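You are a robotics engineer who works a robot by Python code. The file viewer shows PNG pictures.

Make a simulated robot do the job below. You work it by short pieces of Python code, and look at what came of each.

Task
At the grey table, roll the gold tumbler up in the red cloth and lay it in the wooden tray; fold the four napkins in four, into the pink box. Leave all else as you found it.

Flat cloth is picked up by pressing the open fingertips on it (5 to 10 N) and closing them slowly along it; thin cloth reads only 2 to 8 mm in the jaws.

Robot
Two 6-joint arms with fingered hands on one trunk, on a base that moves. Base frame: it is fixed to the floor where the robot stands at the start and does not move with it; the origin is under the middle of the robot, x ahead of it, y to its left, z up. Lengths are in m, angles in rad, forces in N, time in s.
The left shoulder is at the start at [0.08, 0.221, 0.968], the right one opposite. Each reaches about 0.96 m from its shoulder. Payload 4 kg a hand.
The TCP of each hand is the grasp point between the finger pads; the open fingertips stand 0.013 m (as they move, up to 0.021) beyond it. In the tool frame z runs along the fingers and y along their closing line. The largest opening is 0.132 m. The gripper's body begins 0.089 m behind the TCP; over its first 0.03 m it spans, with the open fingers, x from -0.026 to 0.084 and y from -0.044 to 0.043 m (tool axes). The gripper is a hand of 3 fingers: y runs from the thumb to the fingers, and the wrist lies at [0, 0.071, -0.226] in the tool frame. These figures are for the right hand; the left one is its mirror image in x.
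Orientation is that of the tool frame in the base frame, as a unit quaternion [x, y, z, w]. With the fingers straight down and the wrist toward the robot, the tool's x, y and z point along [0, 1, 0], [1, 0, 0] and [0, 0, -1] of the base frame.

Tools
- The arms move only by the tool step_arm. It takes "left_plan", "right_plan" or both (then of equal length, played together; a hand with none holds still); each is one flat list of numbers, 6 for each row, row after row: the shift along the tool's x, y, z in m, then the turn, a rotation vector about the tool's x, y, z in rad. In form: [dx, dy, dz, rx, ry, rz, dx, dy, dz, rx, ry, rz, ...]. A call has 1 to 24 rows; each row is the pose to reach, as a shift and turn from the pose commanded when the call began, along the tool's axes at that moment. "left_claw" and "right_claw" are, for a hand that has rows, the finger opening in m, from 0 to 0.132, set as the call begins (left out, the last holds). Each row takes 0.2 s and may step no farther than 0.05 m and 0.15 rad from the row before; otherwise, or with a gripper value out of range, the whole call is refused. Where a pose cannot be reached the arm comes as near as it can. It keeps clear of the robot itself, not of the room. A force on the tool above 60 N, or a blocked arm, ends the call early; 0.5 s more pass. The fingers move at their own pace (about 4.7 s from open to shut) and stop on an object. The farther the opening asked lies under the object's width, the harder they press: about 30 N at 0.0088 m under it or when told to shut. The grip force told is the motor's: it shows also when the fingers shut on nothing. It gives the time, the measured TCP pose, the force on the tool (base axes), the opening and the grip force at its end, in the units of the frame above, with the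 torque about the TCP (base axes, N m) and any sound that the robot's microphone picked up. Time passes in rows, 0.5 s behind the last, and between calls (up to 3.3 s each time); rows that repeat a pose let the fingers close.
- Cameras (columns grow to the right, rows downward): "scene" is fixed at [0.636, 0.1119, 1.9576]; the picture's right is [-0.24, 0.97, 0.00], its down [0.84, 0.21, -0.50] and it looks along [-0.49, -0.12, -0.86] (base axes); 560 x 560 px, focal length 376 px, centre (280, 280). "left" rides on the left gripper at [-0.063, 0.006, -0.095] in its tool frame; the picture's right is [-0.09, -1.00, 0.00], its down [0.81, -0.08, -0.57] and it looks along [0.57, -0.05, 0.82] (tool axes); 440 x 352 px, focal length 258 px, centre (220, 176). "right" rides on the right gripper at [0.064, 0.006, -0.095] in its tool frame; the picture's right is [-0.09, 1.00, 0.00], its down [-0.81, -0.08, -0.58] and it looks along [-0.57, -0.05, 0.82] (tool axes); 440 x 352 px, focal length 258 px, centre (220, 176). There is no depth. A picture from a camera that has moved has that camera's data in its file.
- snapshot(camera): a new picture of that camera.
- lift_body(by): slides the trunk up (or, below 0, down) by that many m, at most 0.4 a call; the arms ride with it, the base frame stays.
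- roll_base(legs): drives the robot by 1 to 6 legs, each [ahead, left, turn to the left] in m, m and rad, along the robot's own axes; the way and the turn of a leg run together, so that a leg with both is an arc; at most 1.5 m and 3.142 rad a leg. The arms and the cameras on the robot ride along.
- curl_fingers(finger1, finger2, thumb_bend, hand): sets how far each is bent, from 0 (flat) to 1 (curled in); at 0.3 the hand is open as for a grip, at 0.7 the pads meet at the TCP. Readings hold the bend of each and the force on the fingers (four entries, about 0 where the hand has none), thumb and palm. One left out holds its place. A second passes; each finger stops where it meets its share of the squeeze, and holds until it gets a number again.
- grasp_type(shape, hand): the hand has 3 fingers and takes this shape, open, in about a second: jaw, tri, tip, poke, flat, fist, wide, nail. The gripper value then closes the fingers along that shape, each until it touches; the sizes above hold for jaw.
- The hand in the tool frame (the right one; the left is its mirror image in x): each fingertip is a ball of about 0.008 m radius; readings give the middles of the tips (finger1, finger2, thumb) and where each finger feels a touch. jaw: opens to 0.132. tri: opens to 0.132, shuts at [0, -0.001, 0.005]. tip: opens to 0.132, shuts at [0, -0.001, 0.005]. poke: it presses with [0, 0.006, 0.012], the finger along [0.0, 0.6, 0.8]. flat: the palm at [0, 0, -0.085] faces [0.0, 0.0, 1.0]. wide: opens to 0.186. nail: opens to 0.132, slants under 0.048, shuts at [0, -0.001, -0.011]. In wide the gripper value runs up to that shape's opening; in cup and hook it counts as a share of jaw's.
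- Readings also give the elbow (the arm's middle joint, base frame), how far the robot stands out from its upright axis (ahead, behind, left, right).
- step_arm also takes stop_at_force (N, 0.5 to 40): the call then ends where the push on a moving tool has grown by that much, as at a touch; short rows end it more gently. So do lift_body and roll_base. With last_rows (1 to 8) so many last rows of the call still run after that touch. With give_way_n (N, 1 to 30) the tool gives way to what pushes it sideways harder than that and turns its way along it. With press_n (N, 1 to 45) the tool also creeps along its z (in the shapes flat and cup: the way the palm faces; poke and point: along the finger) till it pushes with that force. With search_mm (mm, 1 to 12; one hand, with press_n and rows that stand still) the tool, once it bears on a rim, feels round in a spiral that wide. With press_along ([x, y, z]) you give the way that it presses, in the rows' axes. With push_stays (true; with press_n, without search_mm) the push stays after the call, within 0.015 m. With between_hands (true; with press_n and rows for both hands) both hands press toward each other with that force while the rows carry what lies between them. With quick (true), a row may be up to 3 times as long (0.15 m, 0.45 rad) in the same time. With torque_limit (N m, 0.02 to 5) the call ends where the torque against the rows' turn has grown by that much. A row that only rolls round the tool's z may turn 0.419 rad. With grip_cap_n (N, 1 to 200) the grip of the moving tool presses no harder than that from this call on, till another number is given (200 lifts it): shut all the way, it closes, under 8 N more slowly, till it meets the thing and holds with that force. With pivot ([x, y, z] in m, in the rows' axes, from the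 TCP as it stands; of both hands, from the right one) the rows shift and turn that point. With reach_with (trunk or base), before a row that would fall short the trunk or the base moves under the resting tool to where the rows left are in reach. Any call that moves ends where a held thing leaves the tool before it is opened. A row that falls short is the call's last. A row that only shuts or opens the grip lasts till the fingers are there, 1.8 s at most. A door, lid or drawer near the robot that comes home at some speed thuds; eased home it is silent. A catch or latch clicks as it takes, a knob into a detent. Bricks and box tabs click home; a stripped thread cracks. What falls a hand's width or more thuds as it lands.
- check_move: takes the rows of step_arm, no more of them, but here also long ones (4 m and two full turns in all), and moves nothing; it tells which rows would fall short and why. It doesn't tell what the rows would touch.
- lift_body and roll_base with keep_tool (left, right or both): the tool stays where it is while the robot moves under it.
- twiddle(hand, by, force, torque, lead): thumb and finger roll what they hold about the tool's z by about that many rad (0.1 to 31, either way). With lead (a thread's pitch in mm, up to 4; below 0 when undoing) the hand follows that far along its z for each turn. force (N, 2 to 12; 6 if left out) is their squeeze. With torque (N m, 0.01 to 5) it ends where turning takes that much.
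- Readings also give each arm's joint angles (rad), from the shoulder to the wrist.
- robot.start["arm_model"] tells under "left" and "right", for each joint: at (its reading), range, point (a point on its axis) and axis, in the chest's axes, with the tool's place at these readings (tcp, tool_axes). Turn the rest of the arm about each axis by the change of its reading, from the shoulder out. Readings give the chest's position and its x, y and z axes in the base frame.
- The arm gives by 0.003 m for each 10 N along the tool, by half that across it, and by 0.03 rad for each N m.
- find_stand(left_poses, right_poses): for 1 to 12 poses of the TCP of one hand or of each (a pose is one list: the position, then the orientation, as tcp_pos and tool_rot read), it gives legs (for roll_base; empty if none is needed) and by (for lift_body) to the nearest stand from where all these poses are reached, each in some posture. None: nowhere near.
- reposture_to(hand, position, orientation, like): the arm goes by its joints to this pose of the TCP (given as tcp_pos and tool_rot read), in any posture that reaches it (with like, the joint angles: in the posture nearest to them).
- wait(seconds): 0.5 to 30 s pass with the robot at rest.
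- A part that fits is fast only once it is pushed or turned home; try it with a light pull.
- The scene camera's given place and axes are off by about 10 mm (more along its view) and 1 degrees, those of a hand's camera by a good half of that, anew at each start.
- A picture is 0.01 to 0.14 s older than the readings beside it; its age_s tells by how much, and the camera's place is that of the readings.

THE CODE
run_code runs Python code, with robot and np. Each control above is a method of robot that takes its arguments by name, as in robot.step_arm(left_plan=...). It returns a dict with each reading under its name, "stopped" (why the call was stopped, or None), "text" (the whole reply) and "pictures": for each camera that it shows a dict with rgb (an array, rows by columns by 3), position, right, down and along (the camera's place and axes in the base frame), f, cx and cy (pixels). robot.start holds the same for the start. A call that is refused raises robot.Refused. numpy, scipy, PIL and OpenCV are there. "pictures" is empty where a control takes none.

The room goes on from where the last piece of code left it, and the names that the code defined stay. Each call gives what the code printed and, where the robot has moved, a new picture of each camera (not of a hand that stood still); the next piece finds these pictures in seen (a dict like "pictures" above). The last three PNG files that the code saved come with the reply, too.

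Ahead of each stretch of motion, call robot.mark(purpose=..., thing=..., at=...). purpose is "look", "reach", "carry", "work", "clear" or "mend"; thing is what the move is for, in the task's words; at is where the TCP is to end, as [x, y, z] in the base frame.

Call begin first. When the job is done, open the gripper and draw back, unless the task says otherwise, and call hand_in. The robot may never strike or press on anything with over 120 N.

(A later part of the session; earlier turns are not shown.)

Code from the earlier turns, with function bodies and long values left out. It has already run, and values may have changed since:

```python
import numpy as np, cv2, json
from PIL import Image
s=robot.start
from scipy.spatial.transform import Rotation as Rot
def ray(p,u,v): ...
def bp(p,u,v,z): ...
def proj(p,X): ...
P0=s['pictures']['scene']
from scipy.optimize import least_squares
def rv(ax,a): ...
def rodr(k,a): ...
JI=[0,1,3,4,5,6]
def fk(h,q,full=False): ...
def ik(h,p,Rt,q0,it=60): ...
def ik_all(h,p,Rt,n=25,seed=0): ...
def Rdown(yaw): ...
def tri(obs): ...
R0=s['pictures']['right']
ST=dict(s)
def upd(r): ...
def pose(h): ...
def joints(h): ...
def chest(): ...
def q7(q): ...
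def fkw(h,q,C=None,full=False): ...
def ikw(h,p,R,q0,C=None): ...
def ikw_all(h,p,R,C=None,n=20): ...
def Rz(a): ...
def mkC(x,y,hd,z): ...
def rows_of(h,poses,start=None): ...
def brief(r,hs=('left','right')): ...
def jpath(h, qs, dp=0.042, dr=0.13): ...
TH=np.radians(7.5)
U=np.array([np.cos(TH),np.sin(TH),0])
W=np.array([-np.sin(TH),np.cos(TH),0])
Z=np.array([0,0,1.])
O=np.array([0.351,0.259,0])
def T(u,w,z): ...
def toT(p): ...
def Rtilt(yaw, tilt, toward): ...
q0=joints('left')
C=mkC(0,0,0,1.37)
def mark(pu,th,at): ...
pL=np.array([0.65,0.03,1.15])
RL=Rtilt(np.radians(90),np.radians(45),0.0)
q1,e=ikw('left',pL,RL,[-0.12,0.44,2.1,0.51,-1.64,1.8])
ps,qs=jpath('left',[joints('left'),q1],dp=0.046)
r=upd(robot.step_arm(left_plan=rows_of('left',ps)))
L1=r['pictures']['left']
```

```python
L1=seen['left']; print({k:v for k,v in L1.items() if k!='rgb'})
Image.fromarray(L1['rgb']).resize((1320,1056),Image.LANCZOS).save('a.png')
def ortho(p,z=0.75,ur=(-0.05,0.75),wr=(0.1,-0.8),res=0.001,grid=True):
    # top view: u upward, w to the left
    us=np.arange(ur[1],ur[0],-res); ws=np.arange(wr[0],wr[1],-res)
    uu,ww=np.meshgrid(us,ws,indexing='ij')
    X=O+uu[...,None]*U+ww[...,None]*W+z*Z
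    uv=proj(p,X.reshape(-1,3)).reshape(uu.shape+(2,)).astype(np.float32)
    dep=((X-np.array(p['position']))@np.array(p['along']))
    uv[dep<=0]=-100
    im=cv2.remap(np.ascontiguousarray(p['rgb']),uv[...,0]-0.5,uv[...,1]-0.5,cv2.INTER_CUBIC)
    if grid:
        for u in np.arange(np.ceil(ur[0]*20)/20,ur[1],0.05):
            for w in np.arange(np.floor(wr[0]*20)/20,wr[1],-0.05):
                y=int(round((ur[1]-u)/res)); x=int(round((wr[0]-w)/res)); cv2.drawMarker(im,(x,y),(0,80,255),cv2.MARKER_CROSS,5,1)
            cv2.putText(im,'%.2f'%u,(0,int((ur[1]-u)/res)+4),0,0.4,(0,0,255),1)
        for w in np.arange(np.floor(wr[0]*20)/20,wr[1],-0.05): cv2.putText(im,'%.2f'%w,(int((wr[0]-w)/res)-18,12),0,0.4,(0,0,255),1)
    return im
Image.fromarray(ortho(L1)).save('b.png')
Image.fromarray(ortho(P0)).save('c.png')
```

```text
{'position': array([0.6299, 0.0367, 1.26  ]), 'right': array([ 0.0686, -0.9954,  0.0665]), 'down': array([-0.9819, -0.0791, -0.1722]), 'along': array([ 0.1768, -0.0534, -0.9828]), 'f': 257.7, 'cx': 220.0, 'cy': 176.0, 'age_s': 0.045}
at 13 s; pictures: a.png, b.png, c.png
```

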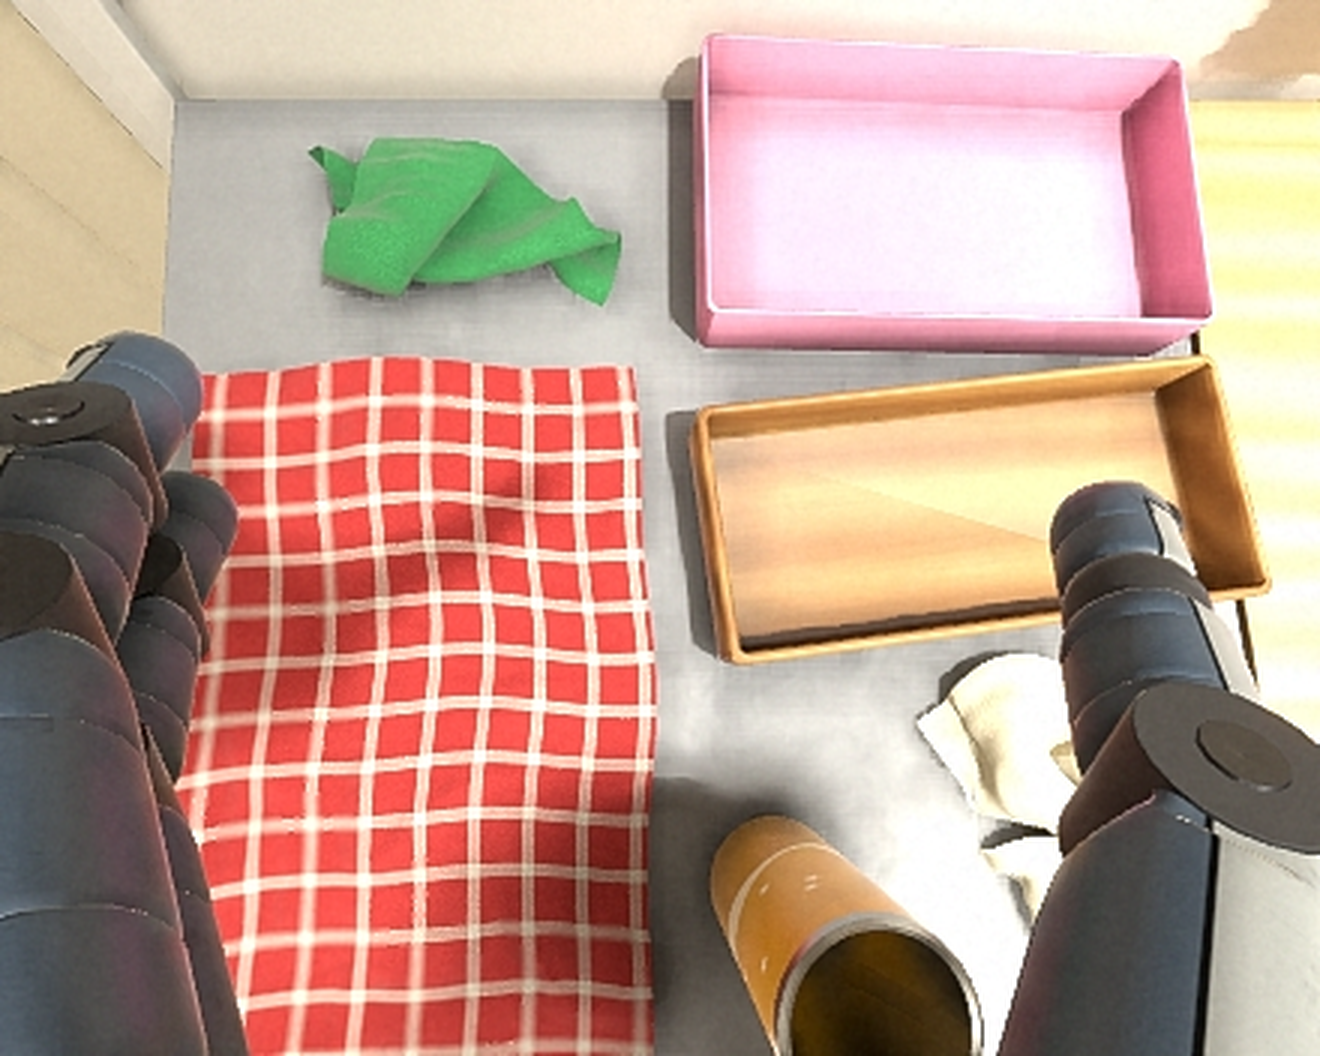

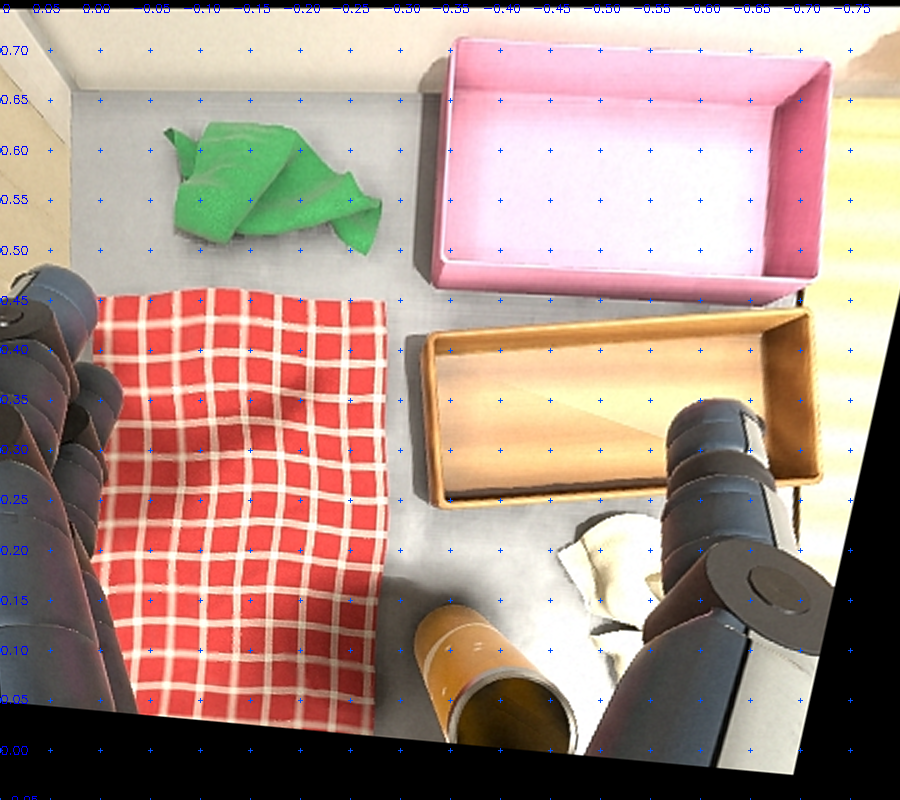

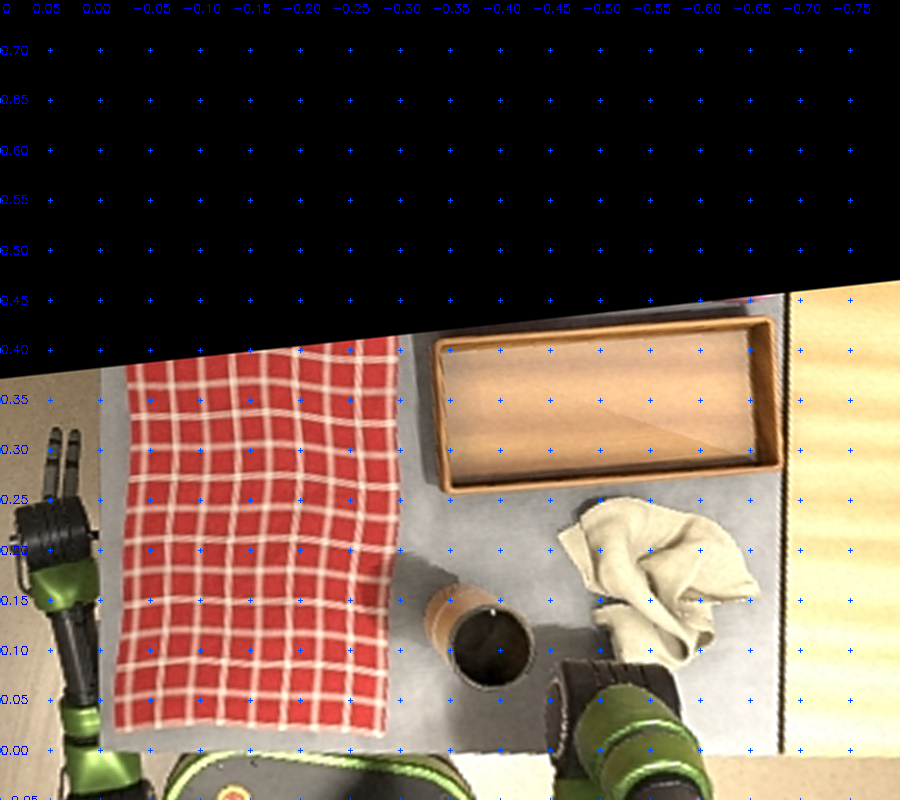

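```python
def snap(c,n=1):
    ims=[]; 
    for i in range(n):
        r=robot.snapshot(camera=c); p=dict(r['pictures'][c]); ims.append(p['rgb'].astype(float))
    p['rgb']=np.clip(np.mean(ims,0),0,255).astype(np.uint8); return p
def crop(p,x0,y0,x1,y1,k,name,gamma=1.0,tick=10):
    im=p['rgb'][y0:y1,x0:x1]
    im=(255*(im/255.)**gamma).astype(np.uint8)
    im=np.array(Image.fromarray(im).resize(((x1-x0)*k,(y1-y0)*k),Image.LANCZOS))
    for x in range((x0//tick+1)*tick,x1,tick):
        cv2.line(im,((x-x0)*k,0),((x-x0)*k,6),(0,255,255),1)
        if x%(2*tick)==0: cv2.putText(im,str(x),((x-x0)*k-12,18),0,0.4,(0,255,255),1)
    for y in range((y0//tick+1)*tick,y1,tick):
        cv2.line(im,(0,(y-y0)*k),(6,(y-y0)*k),(0,255,255),1)
        if y%(2*tick)==0: cv2.putText(im,str(y),(8,(y-y0)*k+4),0,0.4,(0,255,255),1)
    Image.fromarray(im).save(name)
L1=snap('left',3)
print(ST['time'])
for nm,a,b in [('tray near-left rim',(223.5,488),(736/3,660/3)),('tray far-left rim',(216.5,555.5),(700/3,411/3)),('tray far-right',(88.5,549),(1210/3,359/3)),('tray near-right',(104.5,484),(1268/3,590/3)),('cream corner',(187,466.5),(918/3,720/3)),('tray floor far-right',(99.5,544),(1156/3,392/3))]:
    X,e=tri([(P0,*a),(L1,*b)]); print(nm,X,toT(X),e)
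crop(P0,200,390,370,560,6,'a.png')
crop(L1,40,100,260,352,4,'b.png',1.3)
crop(L1,80,20,230,120,8,'c.png',1.3)
```

```text
13.0
tray near-left rim [ 0.6451 -0.0619  0.6534] [ 0.2497 -0.3565  0.6534] [[0.3, -2.1], [-0.2, -2.5]]
tray far-left rim [ 0.7969 -0.0128  0.7767] [ 0.4066 -0.3277  0.7767] [[0.9, 0.2], [1.2, -0.0]]
tray far-right [ 0.8497 -0.3248  0.8202] [ 0.4182 -0.6439  0.8202] [[-0.3, -2.4], [-1.7, -2.3]]
tray near-right [ 0.7071 -0.3475  0.8277] [ 0.2739 -0.6478  0.8277] [[0.8, -3.3], [-1.1, -4.4]]
cream corner [ 0.616  -0.1592  0.7786] [ 0.2081 -0.4492  0.7786] [[1.4, -2.6], [0.8, -4.0]]
tray floor far-right [ 0.841  -0.3172  0.7812] [ 0.4106 -0.6352  0.7812] [[-0.3, -2.2], [-1.5, -2.1]]
at 13 s; pictures: a.png, b.png, c.png
```

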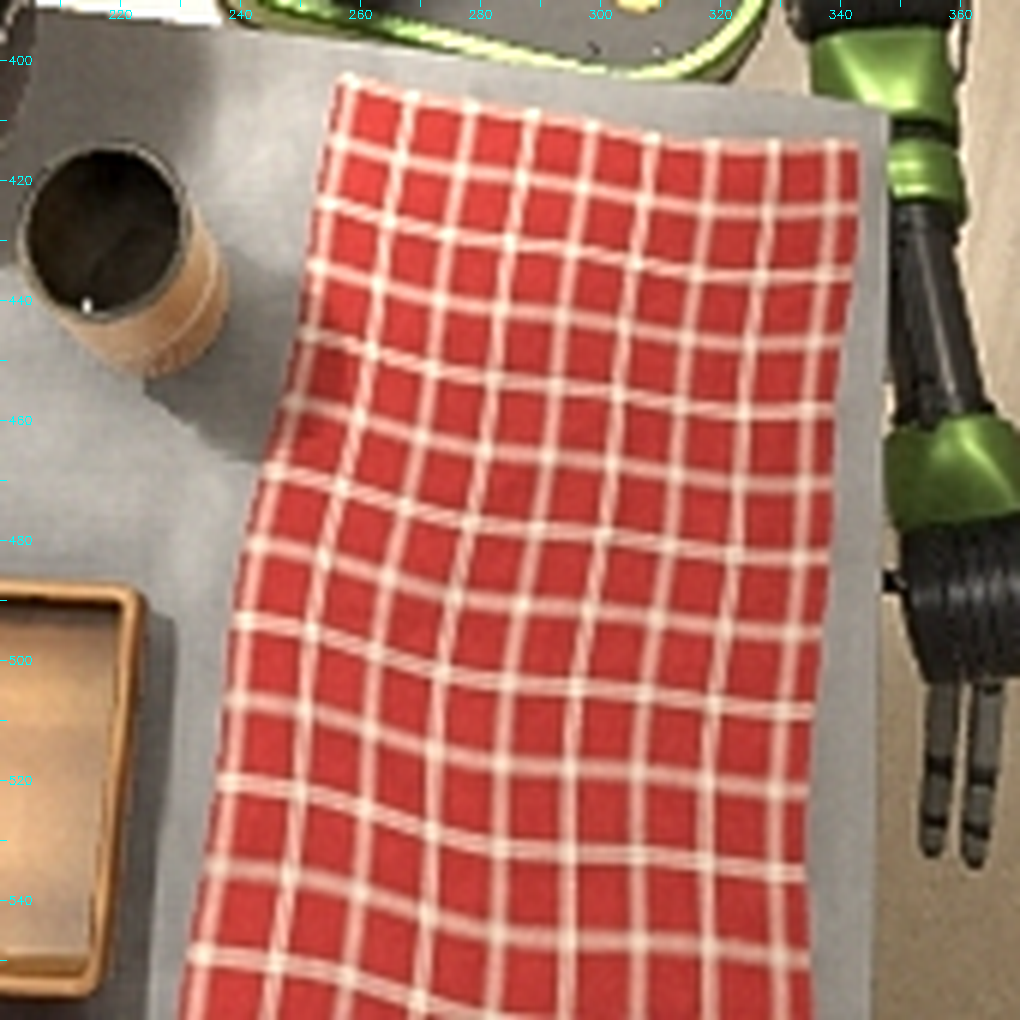

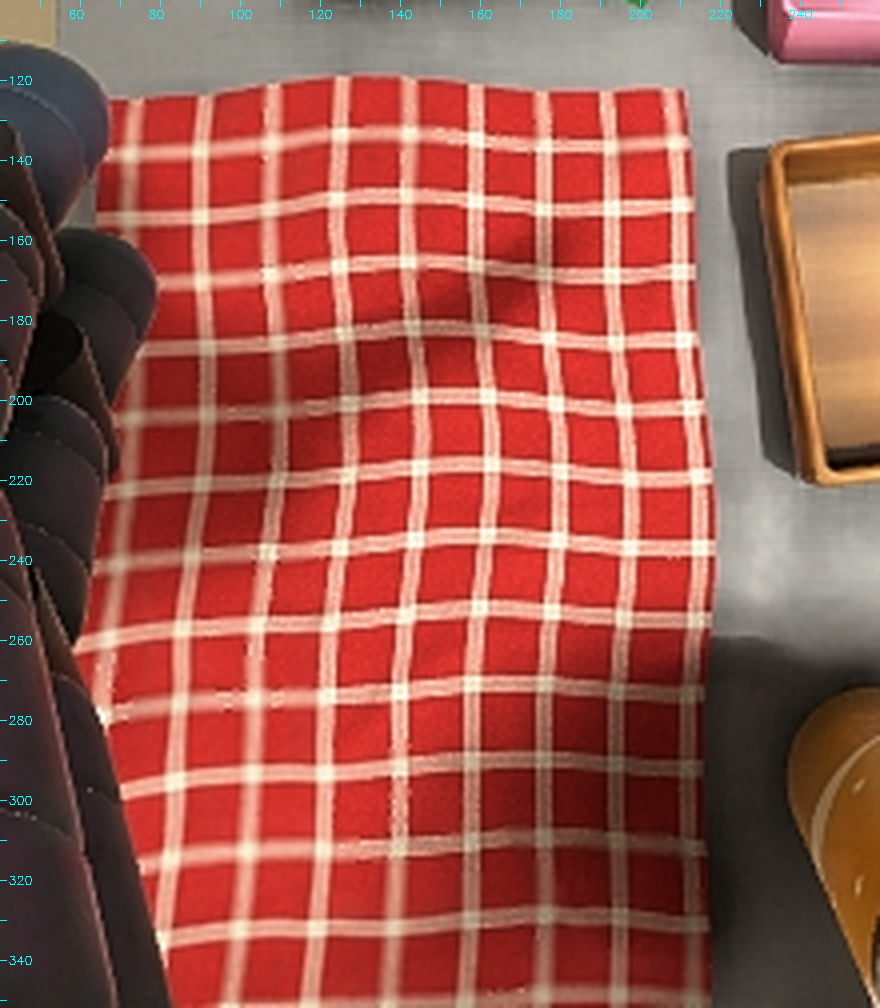

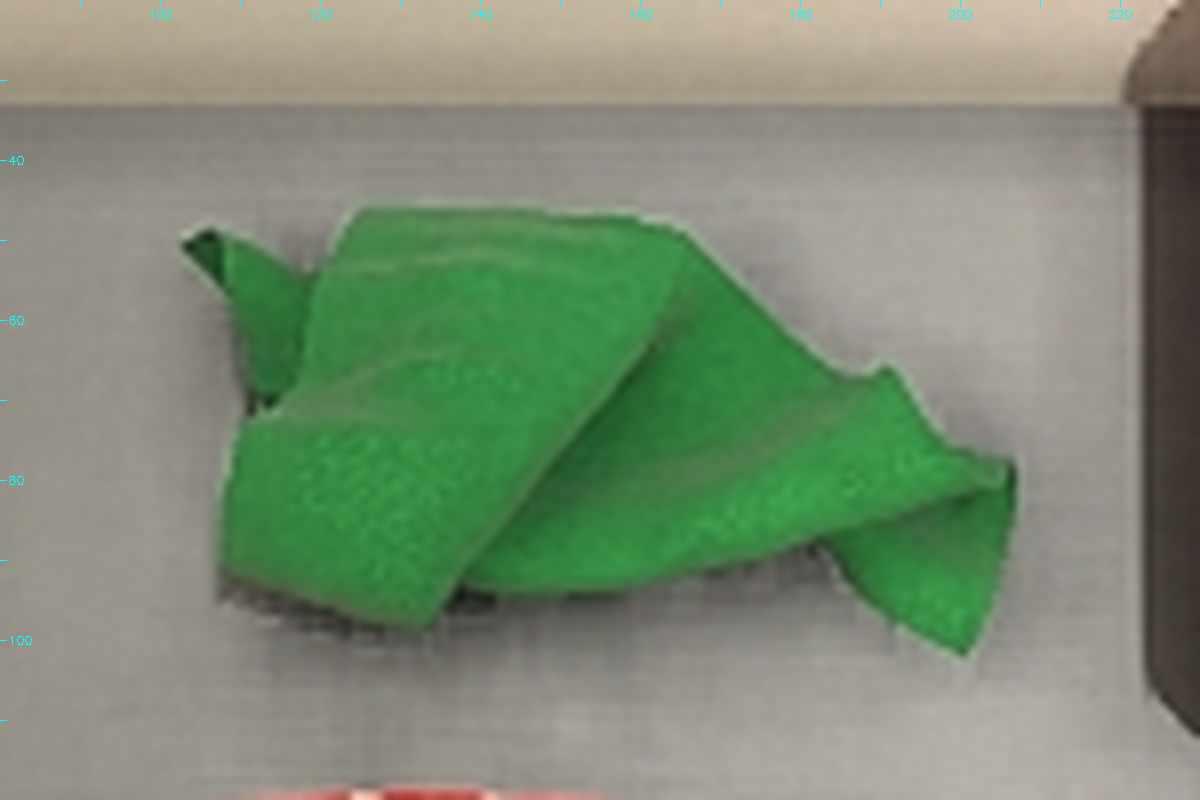

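```python
S1=snap('scene',4); R1=snap('right',3)
crop(S1,110,395,250,495,9,'a.png',1.4)
crop(R1,240,0,400,300,4,'b.png',1.0)
crop(P0,380,0,560,460,3,'c.png',0.8)
```

```text
at 13 s; pictures: a.png, b.png, c.png
```

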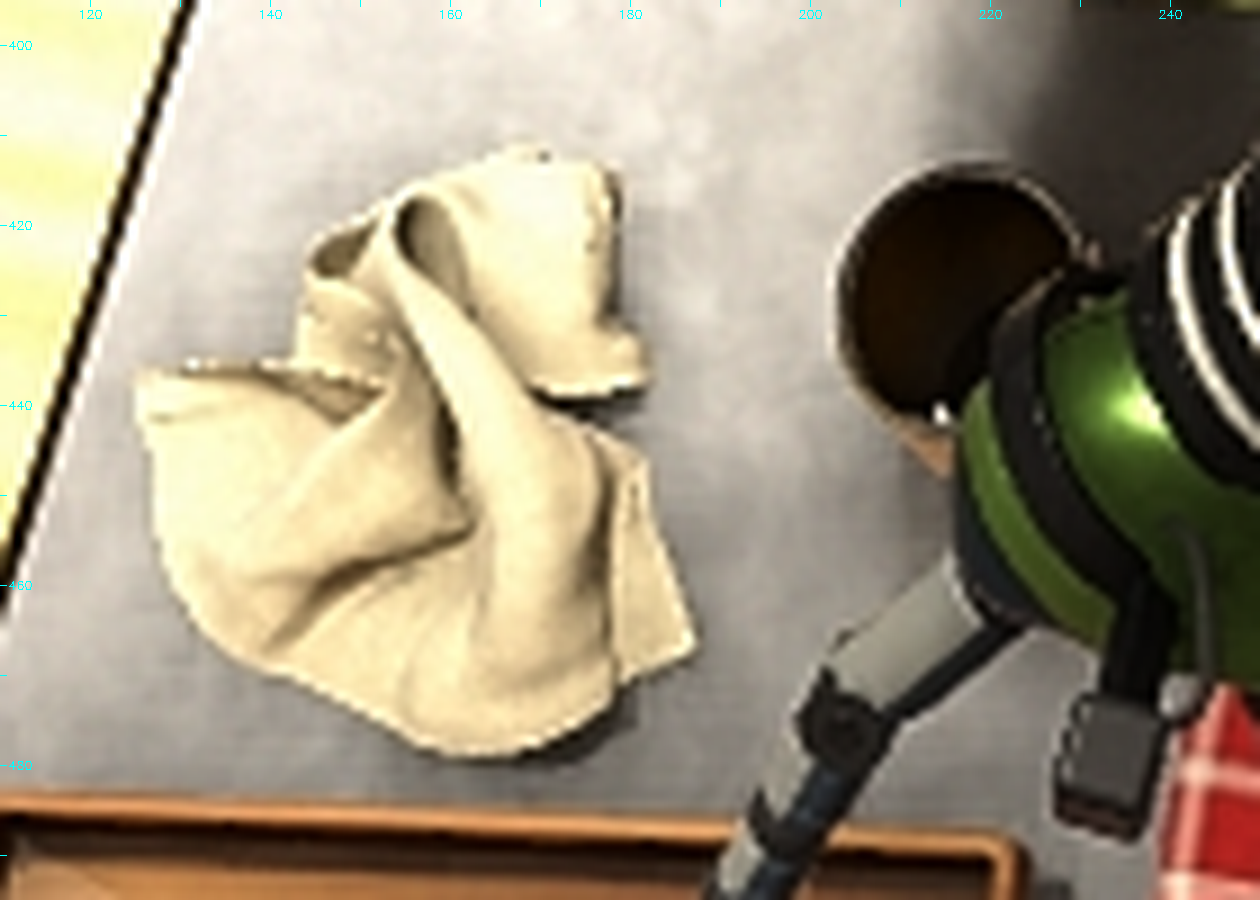

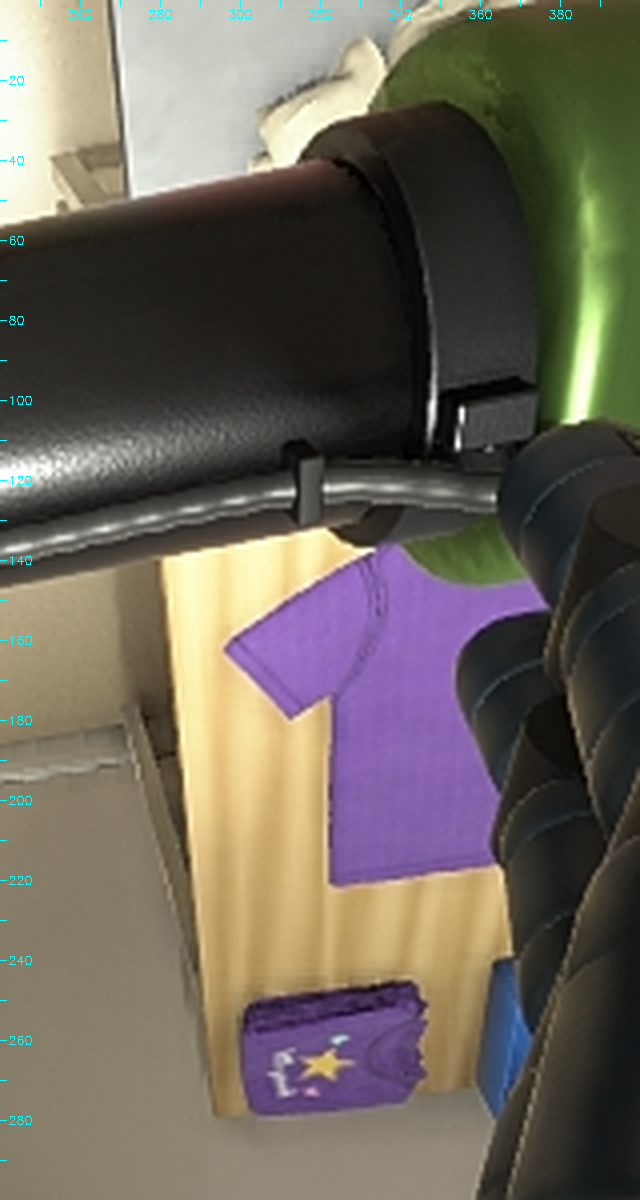

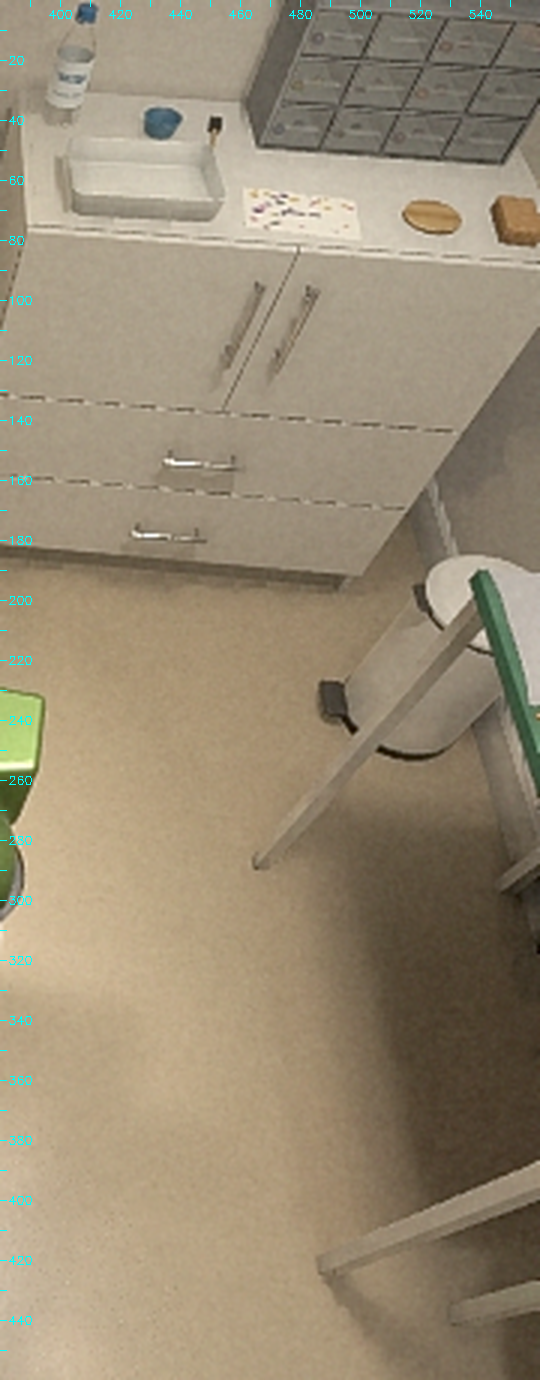

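```python
def tips(h):
    p,R=pose(h); return p+np.array(ST[h+'_fingertips'])@R.T
def over(p,X,name,box=None,k=3,rad=0.008,gamma=0.7):
    x0,y0,x1,y1=box or (0,0,p['rgb'].shape[1],p['rgb'].shape[0])
    im=(255*(p['rgb'][y0:y1,x0:x1]/255.)**gamma).astype(np.uint8)
    im=np.array(Image.fromarray(im).resize(((x1-x0)*k,(y1-y0)*k),Image.LANCZOS))
    for x in np.atleast_2d(X):
        uv=proj(p,x)[0]; d=(x-p['position'])@p['along']
        c=(int((uv[0]-x0)*k),int((uv[1]-y0)*k)); cv2.circle(im,c,max(1,int(rad/d*p['f']*k)),(0,255,255),1); cv2.circle(im,c,1,(0,255,255),-1)
    Image.fromarray(im).save(name)
over(L1,tips('left'),'a.png'); over(R1,tips('right'),'b.png'); over(S1,np.r_[tips('left'),tips('right')],'c.png',(110,230,310,540),4)
print(proj(L1,tips('left')),proj(R1,tips('right')),proj(S1,tips('left')),proj(S1,tips('right')))
```

```text
[[ 50.1021 125.0554]
 [ 64.543  174.3393]
 [381.736  179.1531]] [[397.0843 127.123 ]
 [380.3418 174.4295]
 [ 61.2216 179.1418]] [[271.6146 514.8667]
 [273.8852 503.4835]
 [196.4199 486.7008]] [[149.0481 260.1789]
 [135.9638 257.4143]
 [174.8679 193.9391]]
at 13 s; pictures: a.png, b.png, c.png
```

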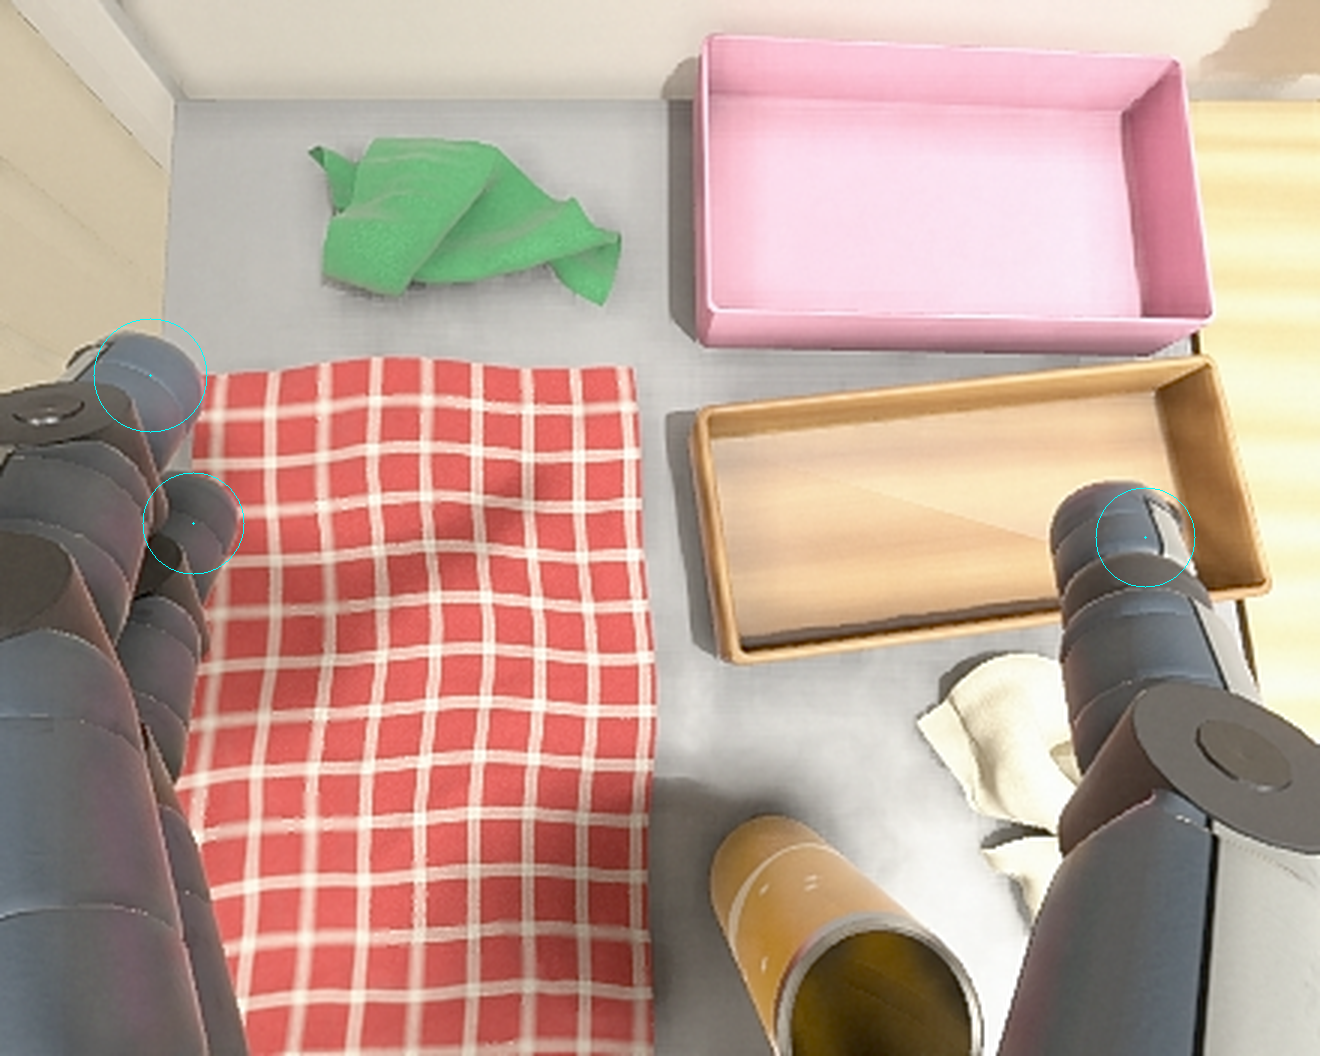

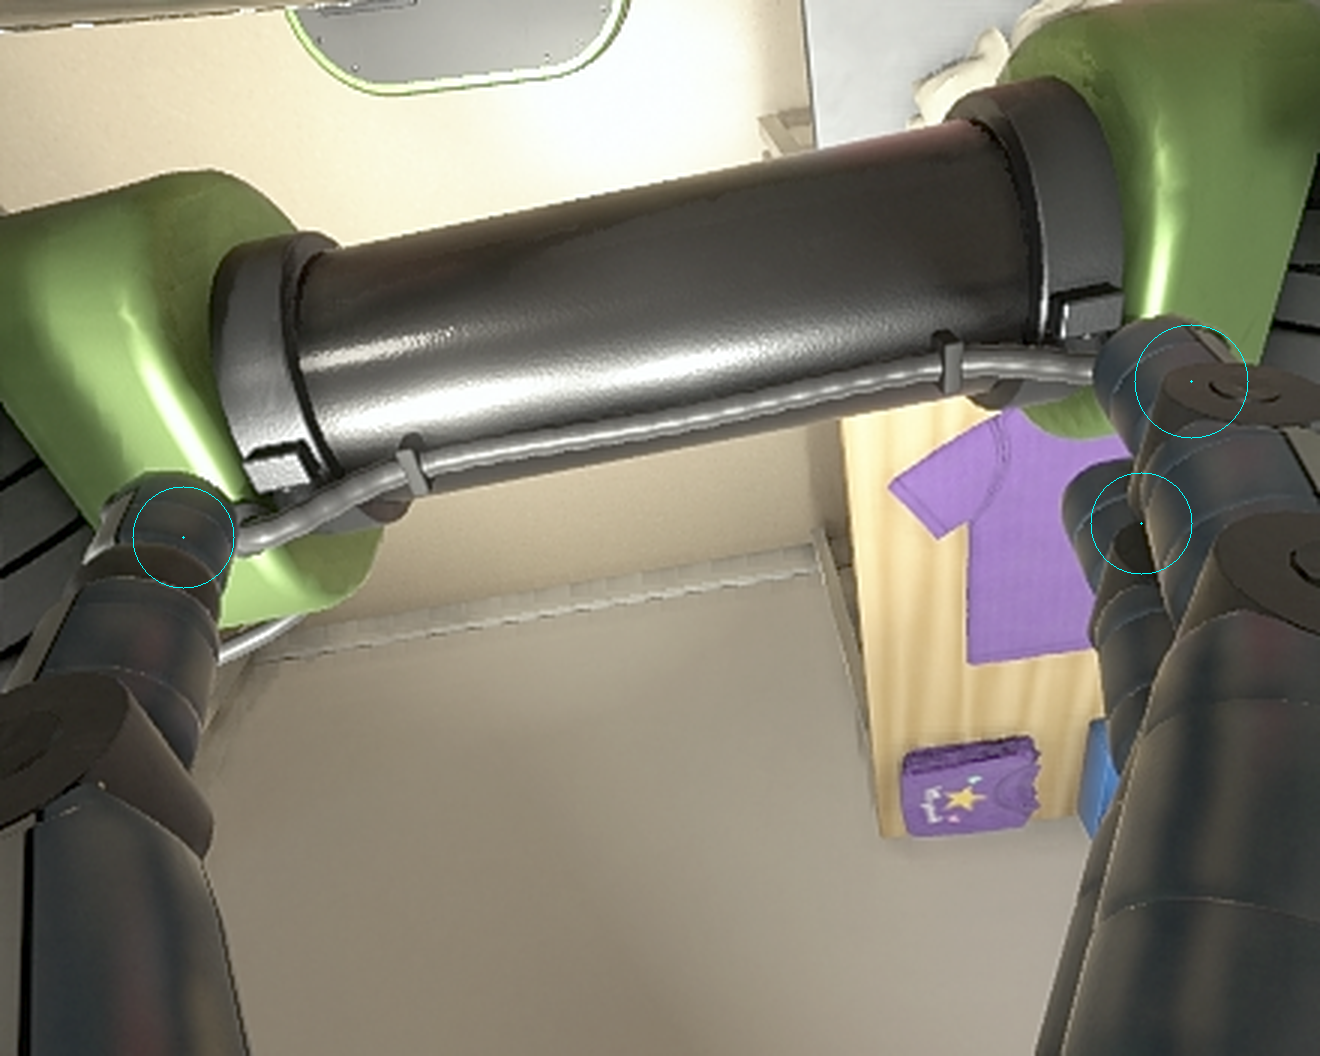

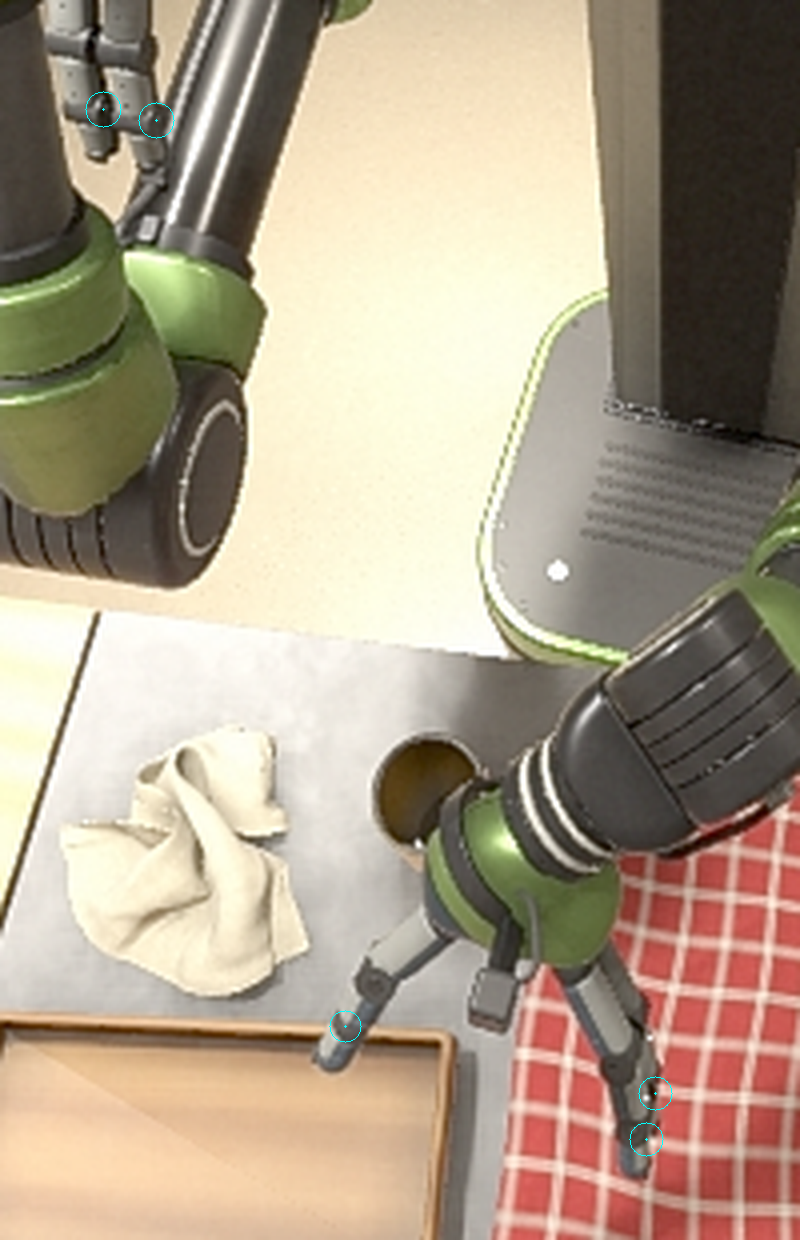

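```python
from scipy import ndimage as ndi
def crossings(p,sig,box):
    g=p['rgb'][...,1].astype(float)/ (ndi.gaussian_filter(p['rgb'][...,0].astype(float),sig)+1)
    a=ndi.gaussian_filter(g,sig)
    red=(p['rgb'][...,0].astype(int)-p['rgb'][...,1]>70)&(p['rgb'][...,0].astype(int)>1.9*p['rgb'][...,1])
    mx=(a==ndi.maximum_filter(a,int(sig*3)|1))
    out=[]
    for y,x in zip(*np.nonzero(mx)):
        if not(box[0]<x<box[2] and box[1]<y<box[3]): continue
        d=int(round(sig*2.6))
        if y+d>=a.shape[0] or not(red[y-d,x-d] and red[y+d,x-d] and red[y-d,x+d] and red[y+d,x+d]): continue
        dx=0.5*(a[y,x+1]-a[y,x-1])/(2*a[y,x]-a[y,x+1]-a[y,x-1]); dy=0.5*(a[y+1,x]-a[y-1,x])/(2*a[y,x]-a[y+1,x]-a[y-1,x])
        out.append((x+dx+0.5,y+dy+0.5))
    return np.array(out)
cs=crossings(P0,1.7,(225,400,345,556)); cl=crossings(L1,2.8,(60,125,220,345))
Ts=toT(np.array([bp(P0,u+3.3,v-6.5,0.808) for u,v in cs])); Tl=toT(np.array([bp(L1,u,v,0.808) for u,v in cl]))
print(len(cs),len(cl))
pairs=[]
for i,t in enumerate(Ts):
    d=np.linalg.norm(Tl-t,axis=1); j=d.argmin()
    if d[j]<0.014: pairs.append((i,j))
D=np.array([Tl[j]-Ts[i] for i,j in pairs]); print(len(pairs),D.mean(0),D.std(0))
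st97=dict(p=np.array([0.5723,0.5268,0.9544]),R=Rot.from_quat([-0.12,0.888,0.314,0.315]).as_matrix())
ft=np.array(s['left_fingertips']); p00=np.array(s['left_tcp_pos']); R00=Rot.from_quat(s['left_tool_rot']).as_matrix()
known=[(tips('left')[0],(268.5,520.7)),(tips('left')[2],(192.3,494.0)),(tips('right')[0],(147.7,268.7)),(tips('right')[1],(134.5,266.3)),(p00+R00@ft[0],(355.3,530.8)),(p00+R00@ft[1],(362.3,532.5)),(st97['p']+st97['R']@ft[2],(428.7,531)),(st97['p']+st97['R']@ft[0],(497,520))]
for X,uv in known: print(np.array(uv)-proj(P0,X)[0])
```

```text
86 82
70 [0.0027 0.0023 0.    ] [0.0015 0.0006 0.    ]
[-3.1146  5.8333]
[-4.1199  7.2992]
[-1.3481  8.5211]
[-1.4638  8.8857]
[-3.2961  7.9333]
[-3.6882  8.2172]
[-4.7398  5.211 ]
[-5.2514  3.7785]
at 13 s; pictures: none, as the robot has not moved
```

```python
COR={'scene':np.zeros(6),'left':np.zeros(6),'right':np.zeros(6)}
def corr(p,c):
    A=np.stack([p['right'],p['down'],p['along']],1); B=A@Rot.from_rotvec(c[:3]).as_matrix()
    q=dict(p); q['position']=np.array(p['position'])+A@c[3:]; q['right'],q['down'],q['along']=B.T; return q
def cp(p,cam): return corr(p,COR[cam])
tipobs={'left':(L1,tips('left'),np.array([[-8.5,4.3],[-8.5,2.0],[-8.5,0]])),'right':(R1,tips('right'),np.array([[-6.5,-3.3],[-6.5,-2.3],[-6.5,-2.7]]))}
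PL=[[('scene',P0,*cs[i]),('left',L1,*cl[j])] for i,j in pairs]   # points on the table plane
PL+=[[('scene',P0,134.7,383),('right',R0,321.5,181.5)],[('scene',P0,59,386.3),('right',R0,342.5,268)],[('scene',P0,59,386.3),('right',R1,296.3,162.3)],[('scene',P0,25.5,400),('right',R1,312.5,179.5)]]
FREE=[[('scene',P0,88.5,549),('left',L1,1210/3,359/3)],[('scene',P0,104.5,484),('left',L1,1268/3,590/3)],[('scene',P0,187,466.5),('left',L1,918/3,720/3)]]
ZOBS=[]
def solveBA():
    def res(x):
        C={'scene':x[:6],'left':x[6:12],'right':x[12:18]}; z=x[18]; r=[]
        r+=list(x[:3]/0.015)+list(x[3:6]/0.01)+list(x[6:9]/0.008)+list(x[9:12]/0.005)+list(x[12:15]/0.008)+list(x[15:18]/0.005)
        for zz,sg in ZOBS: r.append((z-zz)/sg)
        sc=corr(P0,C['scene'])
        for X,uv in known: r+=list((proj(sc,X)[0]-uv)/0.8)
        for h,(p,X,d) in tipobs.items(): r+=list(((proj(corr(p,C[h]),X)-proj(p,X)-d)/[2.5,5]).ravel())
        cache={}
        def g(c,p):
            if id(p) not in cache: cache[id(p)]=corr(p,C[c])
            return cache[id(p)]
        for k,obs in enumerate(PL):
            Xs=np.array([bp(g(c,p),u,v,z+0.002) for c,p,u,v in obs])
            r+=list(((Xs-Xs.mean(0))[:,:2]/0.0015).ravel())
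        for obs in FREE:
            X,e=tri([(g(c,p),u,v) for c,p,u,v in obs]); o=[(proj(g(c,p),X)[0]-[u,v]) for c,p,u,v in obs]; r+=list(np.ravel(o)/1.0)
        return np.array(r)
    x0=np.r_[COR['scene'],COR['left'],COR['right'],0.805]
    o=least_squares(res,x0,loss='soft_l1',x_scale=0.01)
    x=o.x; COR['scene'],COR['left'],COR['right']=x[:6],x[6:12],x[12:18]
    print(COR,x[18],np.sqrt(np.mean(o.fun**2)),np.sqrt(np.diag(np.linalg.inv(o.jac.T@o.jac))))
    return x[18]
ZT=solveBA()
sc=cp(P0,'scene'); lc=cp(L1,'left')
a,b,c,d=bp(sc,134.7,383,ZT),bp(sc,348,408.8,ZT),bp(sc,346,559,ZT),bp(lc,58.3,33,ZT)
print(a,b,c,d,bp(lc,222,33.3,ZT),bp(lc,438,33.7,ZT))
print(np.degrees(np.arctan2(*(b-a)[1::-1]))-90,np.degrees(np.arctan2(*(d-b)[1::-1])))
```

```text
{'scene': array([ 0.0214,  0.013 ,  0.0035, -0.0015,  0.0008, -0.0141]), 'left': array([-0.0126,  0.0003,  0.0026,  0.0037, -0.0013, -0.0002]), 'right': array([-0.0042, -0.0079,  0.0065,  0.0042,  0.0013,  0.0003])} 0.7986216182530319 0.296843711853801 [0.0032 0.0031 0.0019 0.0027 0.0026 0.0023 0.0046 0.0034 0.0029 0.0011 0.0017 0.001  0.0039 0.004  0.0076 0.001  0.0015 0.0011 0.0023]
[ 0.4184 -0.3938  0.7986] [0.3425 0.2638 0.7986] [0.7077 0.309  0.7986] [0.9612 0.3348 0.7986] [0.9976 0.0227 0.7986] [ 1.0513 -0.4369  0.7986]
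6.580436232337675 6.549708362345874
at 13 s; pictures: none, as the robot has not moved
```

```python
TH=np.radians(6.57); U=np.array([np.cos(TH),np.sin(TH),0]); W=np.array([-np.sin(TH),np.cos(TH),0]); O=np.array([0.3425,0.2638,0]); ZT=0.799
def circ(c,r,z,n=60):
    t=np.linspace(0,2*np.pi,n); return np.array([T(c[0]+r*np.cos(a),c[1]+r*np.sin(a),z) for a in t])
rimS=[(203.5,429),(217.5,414.0),(232.0,428),(217.5,443.6),(207.5,418.7),(227.5,418),(208,439.5),(228,438.7)]
rimL=[(776/3,1035/3),(793/3,965/3),(830/3,927/3),(880/3,913/3),(930/3,928/3),(968/3,972/3),(984/3,1030/3)]
def rs(x):
    r=[]
    for p,pts in((sc,rimS),(lc,rimL)):
        for u,v in pts: r.append(np.linalg.norm(toT(bp(p,u,v,x[3]))[:2]-x[:2])-x[2])
    return r
o=least_squares(rs,[0.11,-0.35,0.04,0.95]); print(o.x,np.round(o.fun,4)); xt=o.x
baseL=[(711/3,880/3),(718/3,848/3),(740/3,823/3),(770/3,815/3),(800/3,821/3)]
print([toT(bp(lc,u,v,ZT))[:2].round(3).tolist() for u,v in baseL],[round(np.linalg.norm(toT(bp(lc,u,v,ZT))[:2]-xt[:2]),4) for u,v in baseL])
def overl(p,curves,name,box,k,gamma=1.0):
    x0,y0,x1,y1=box
    im=(255*(p['rgb'][y0:y1,x0:x1]/255.)**gamma).astype(np.uint8)
    im=np.array(Image.fromarray(im).resize(((x1-x0)*k,(y1-y0)*k),Image.LANCZOS))
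    for X in curves: cv2.polylines(im,[((proj(p,X)-[x0,y0])*k).astype(np.int32)],False,(0,255,255),1)
    Image.fromarray(im).save(name)
cv=[circ(xt[:2],xt[2],xt[3]),circ(xt[:2],0.033,ZT)]
overl(sc,cv,'a.png',(190,400,260,470),12); overl(lc,cv,'b.png',(220,250,350,352),8)
Image.fromarray(ortho(lc,ZT)).save('c.png')
```

```text
[ 0.1295 -0.3501  0.0357  0.9767] [-0.0013 -0.0002  0.0005 -0.0014  0.0003 -0.0011 -0.0033  0.0005  0.0001  0.0001  0.0005  0.0011  0.0015  0.001   0.0014]
[[0.131, -0.316], [0.148, -0.321], [0.161, -0.334], [0.164, -0.352], [0.16, -0.369]] [np.float64(0.0346), np.float64(0.0349), np.float64(0.0352), np.float64(0.0348), np.float64(0.0358)]
at 13 s; pictures: a.png, b.png, c.png
```

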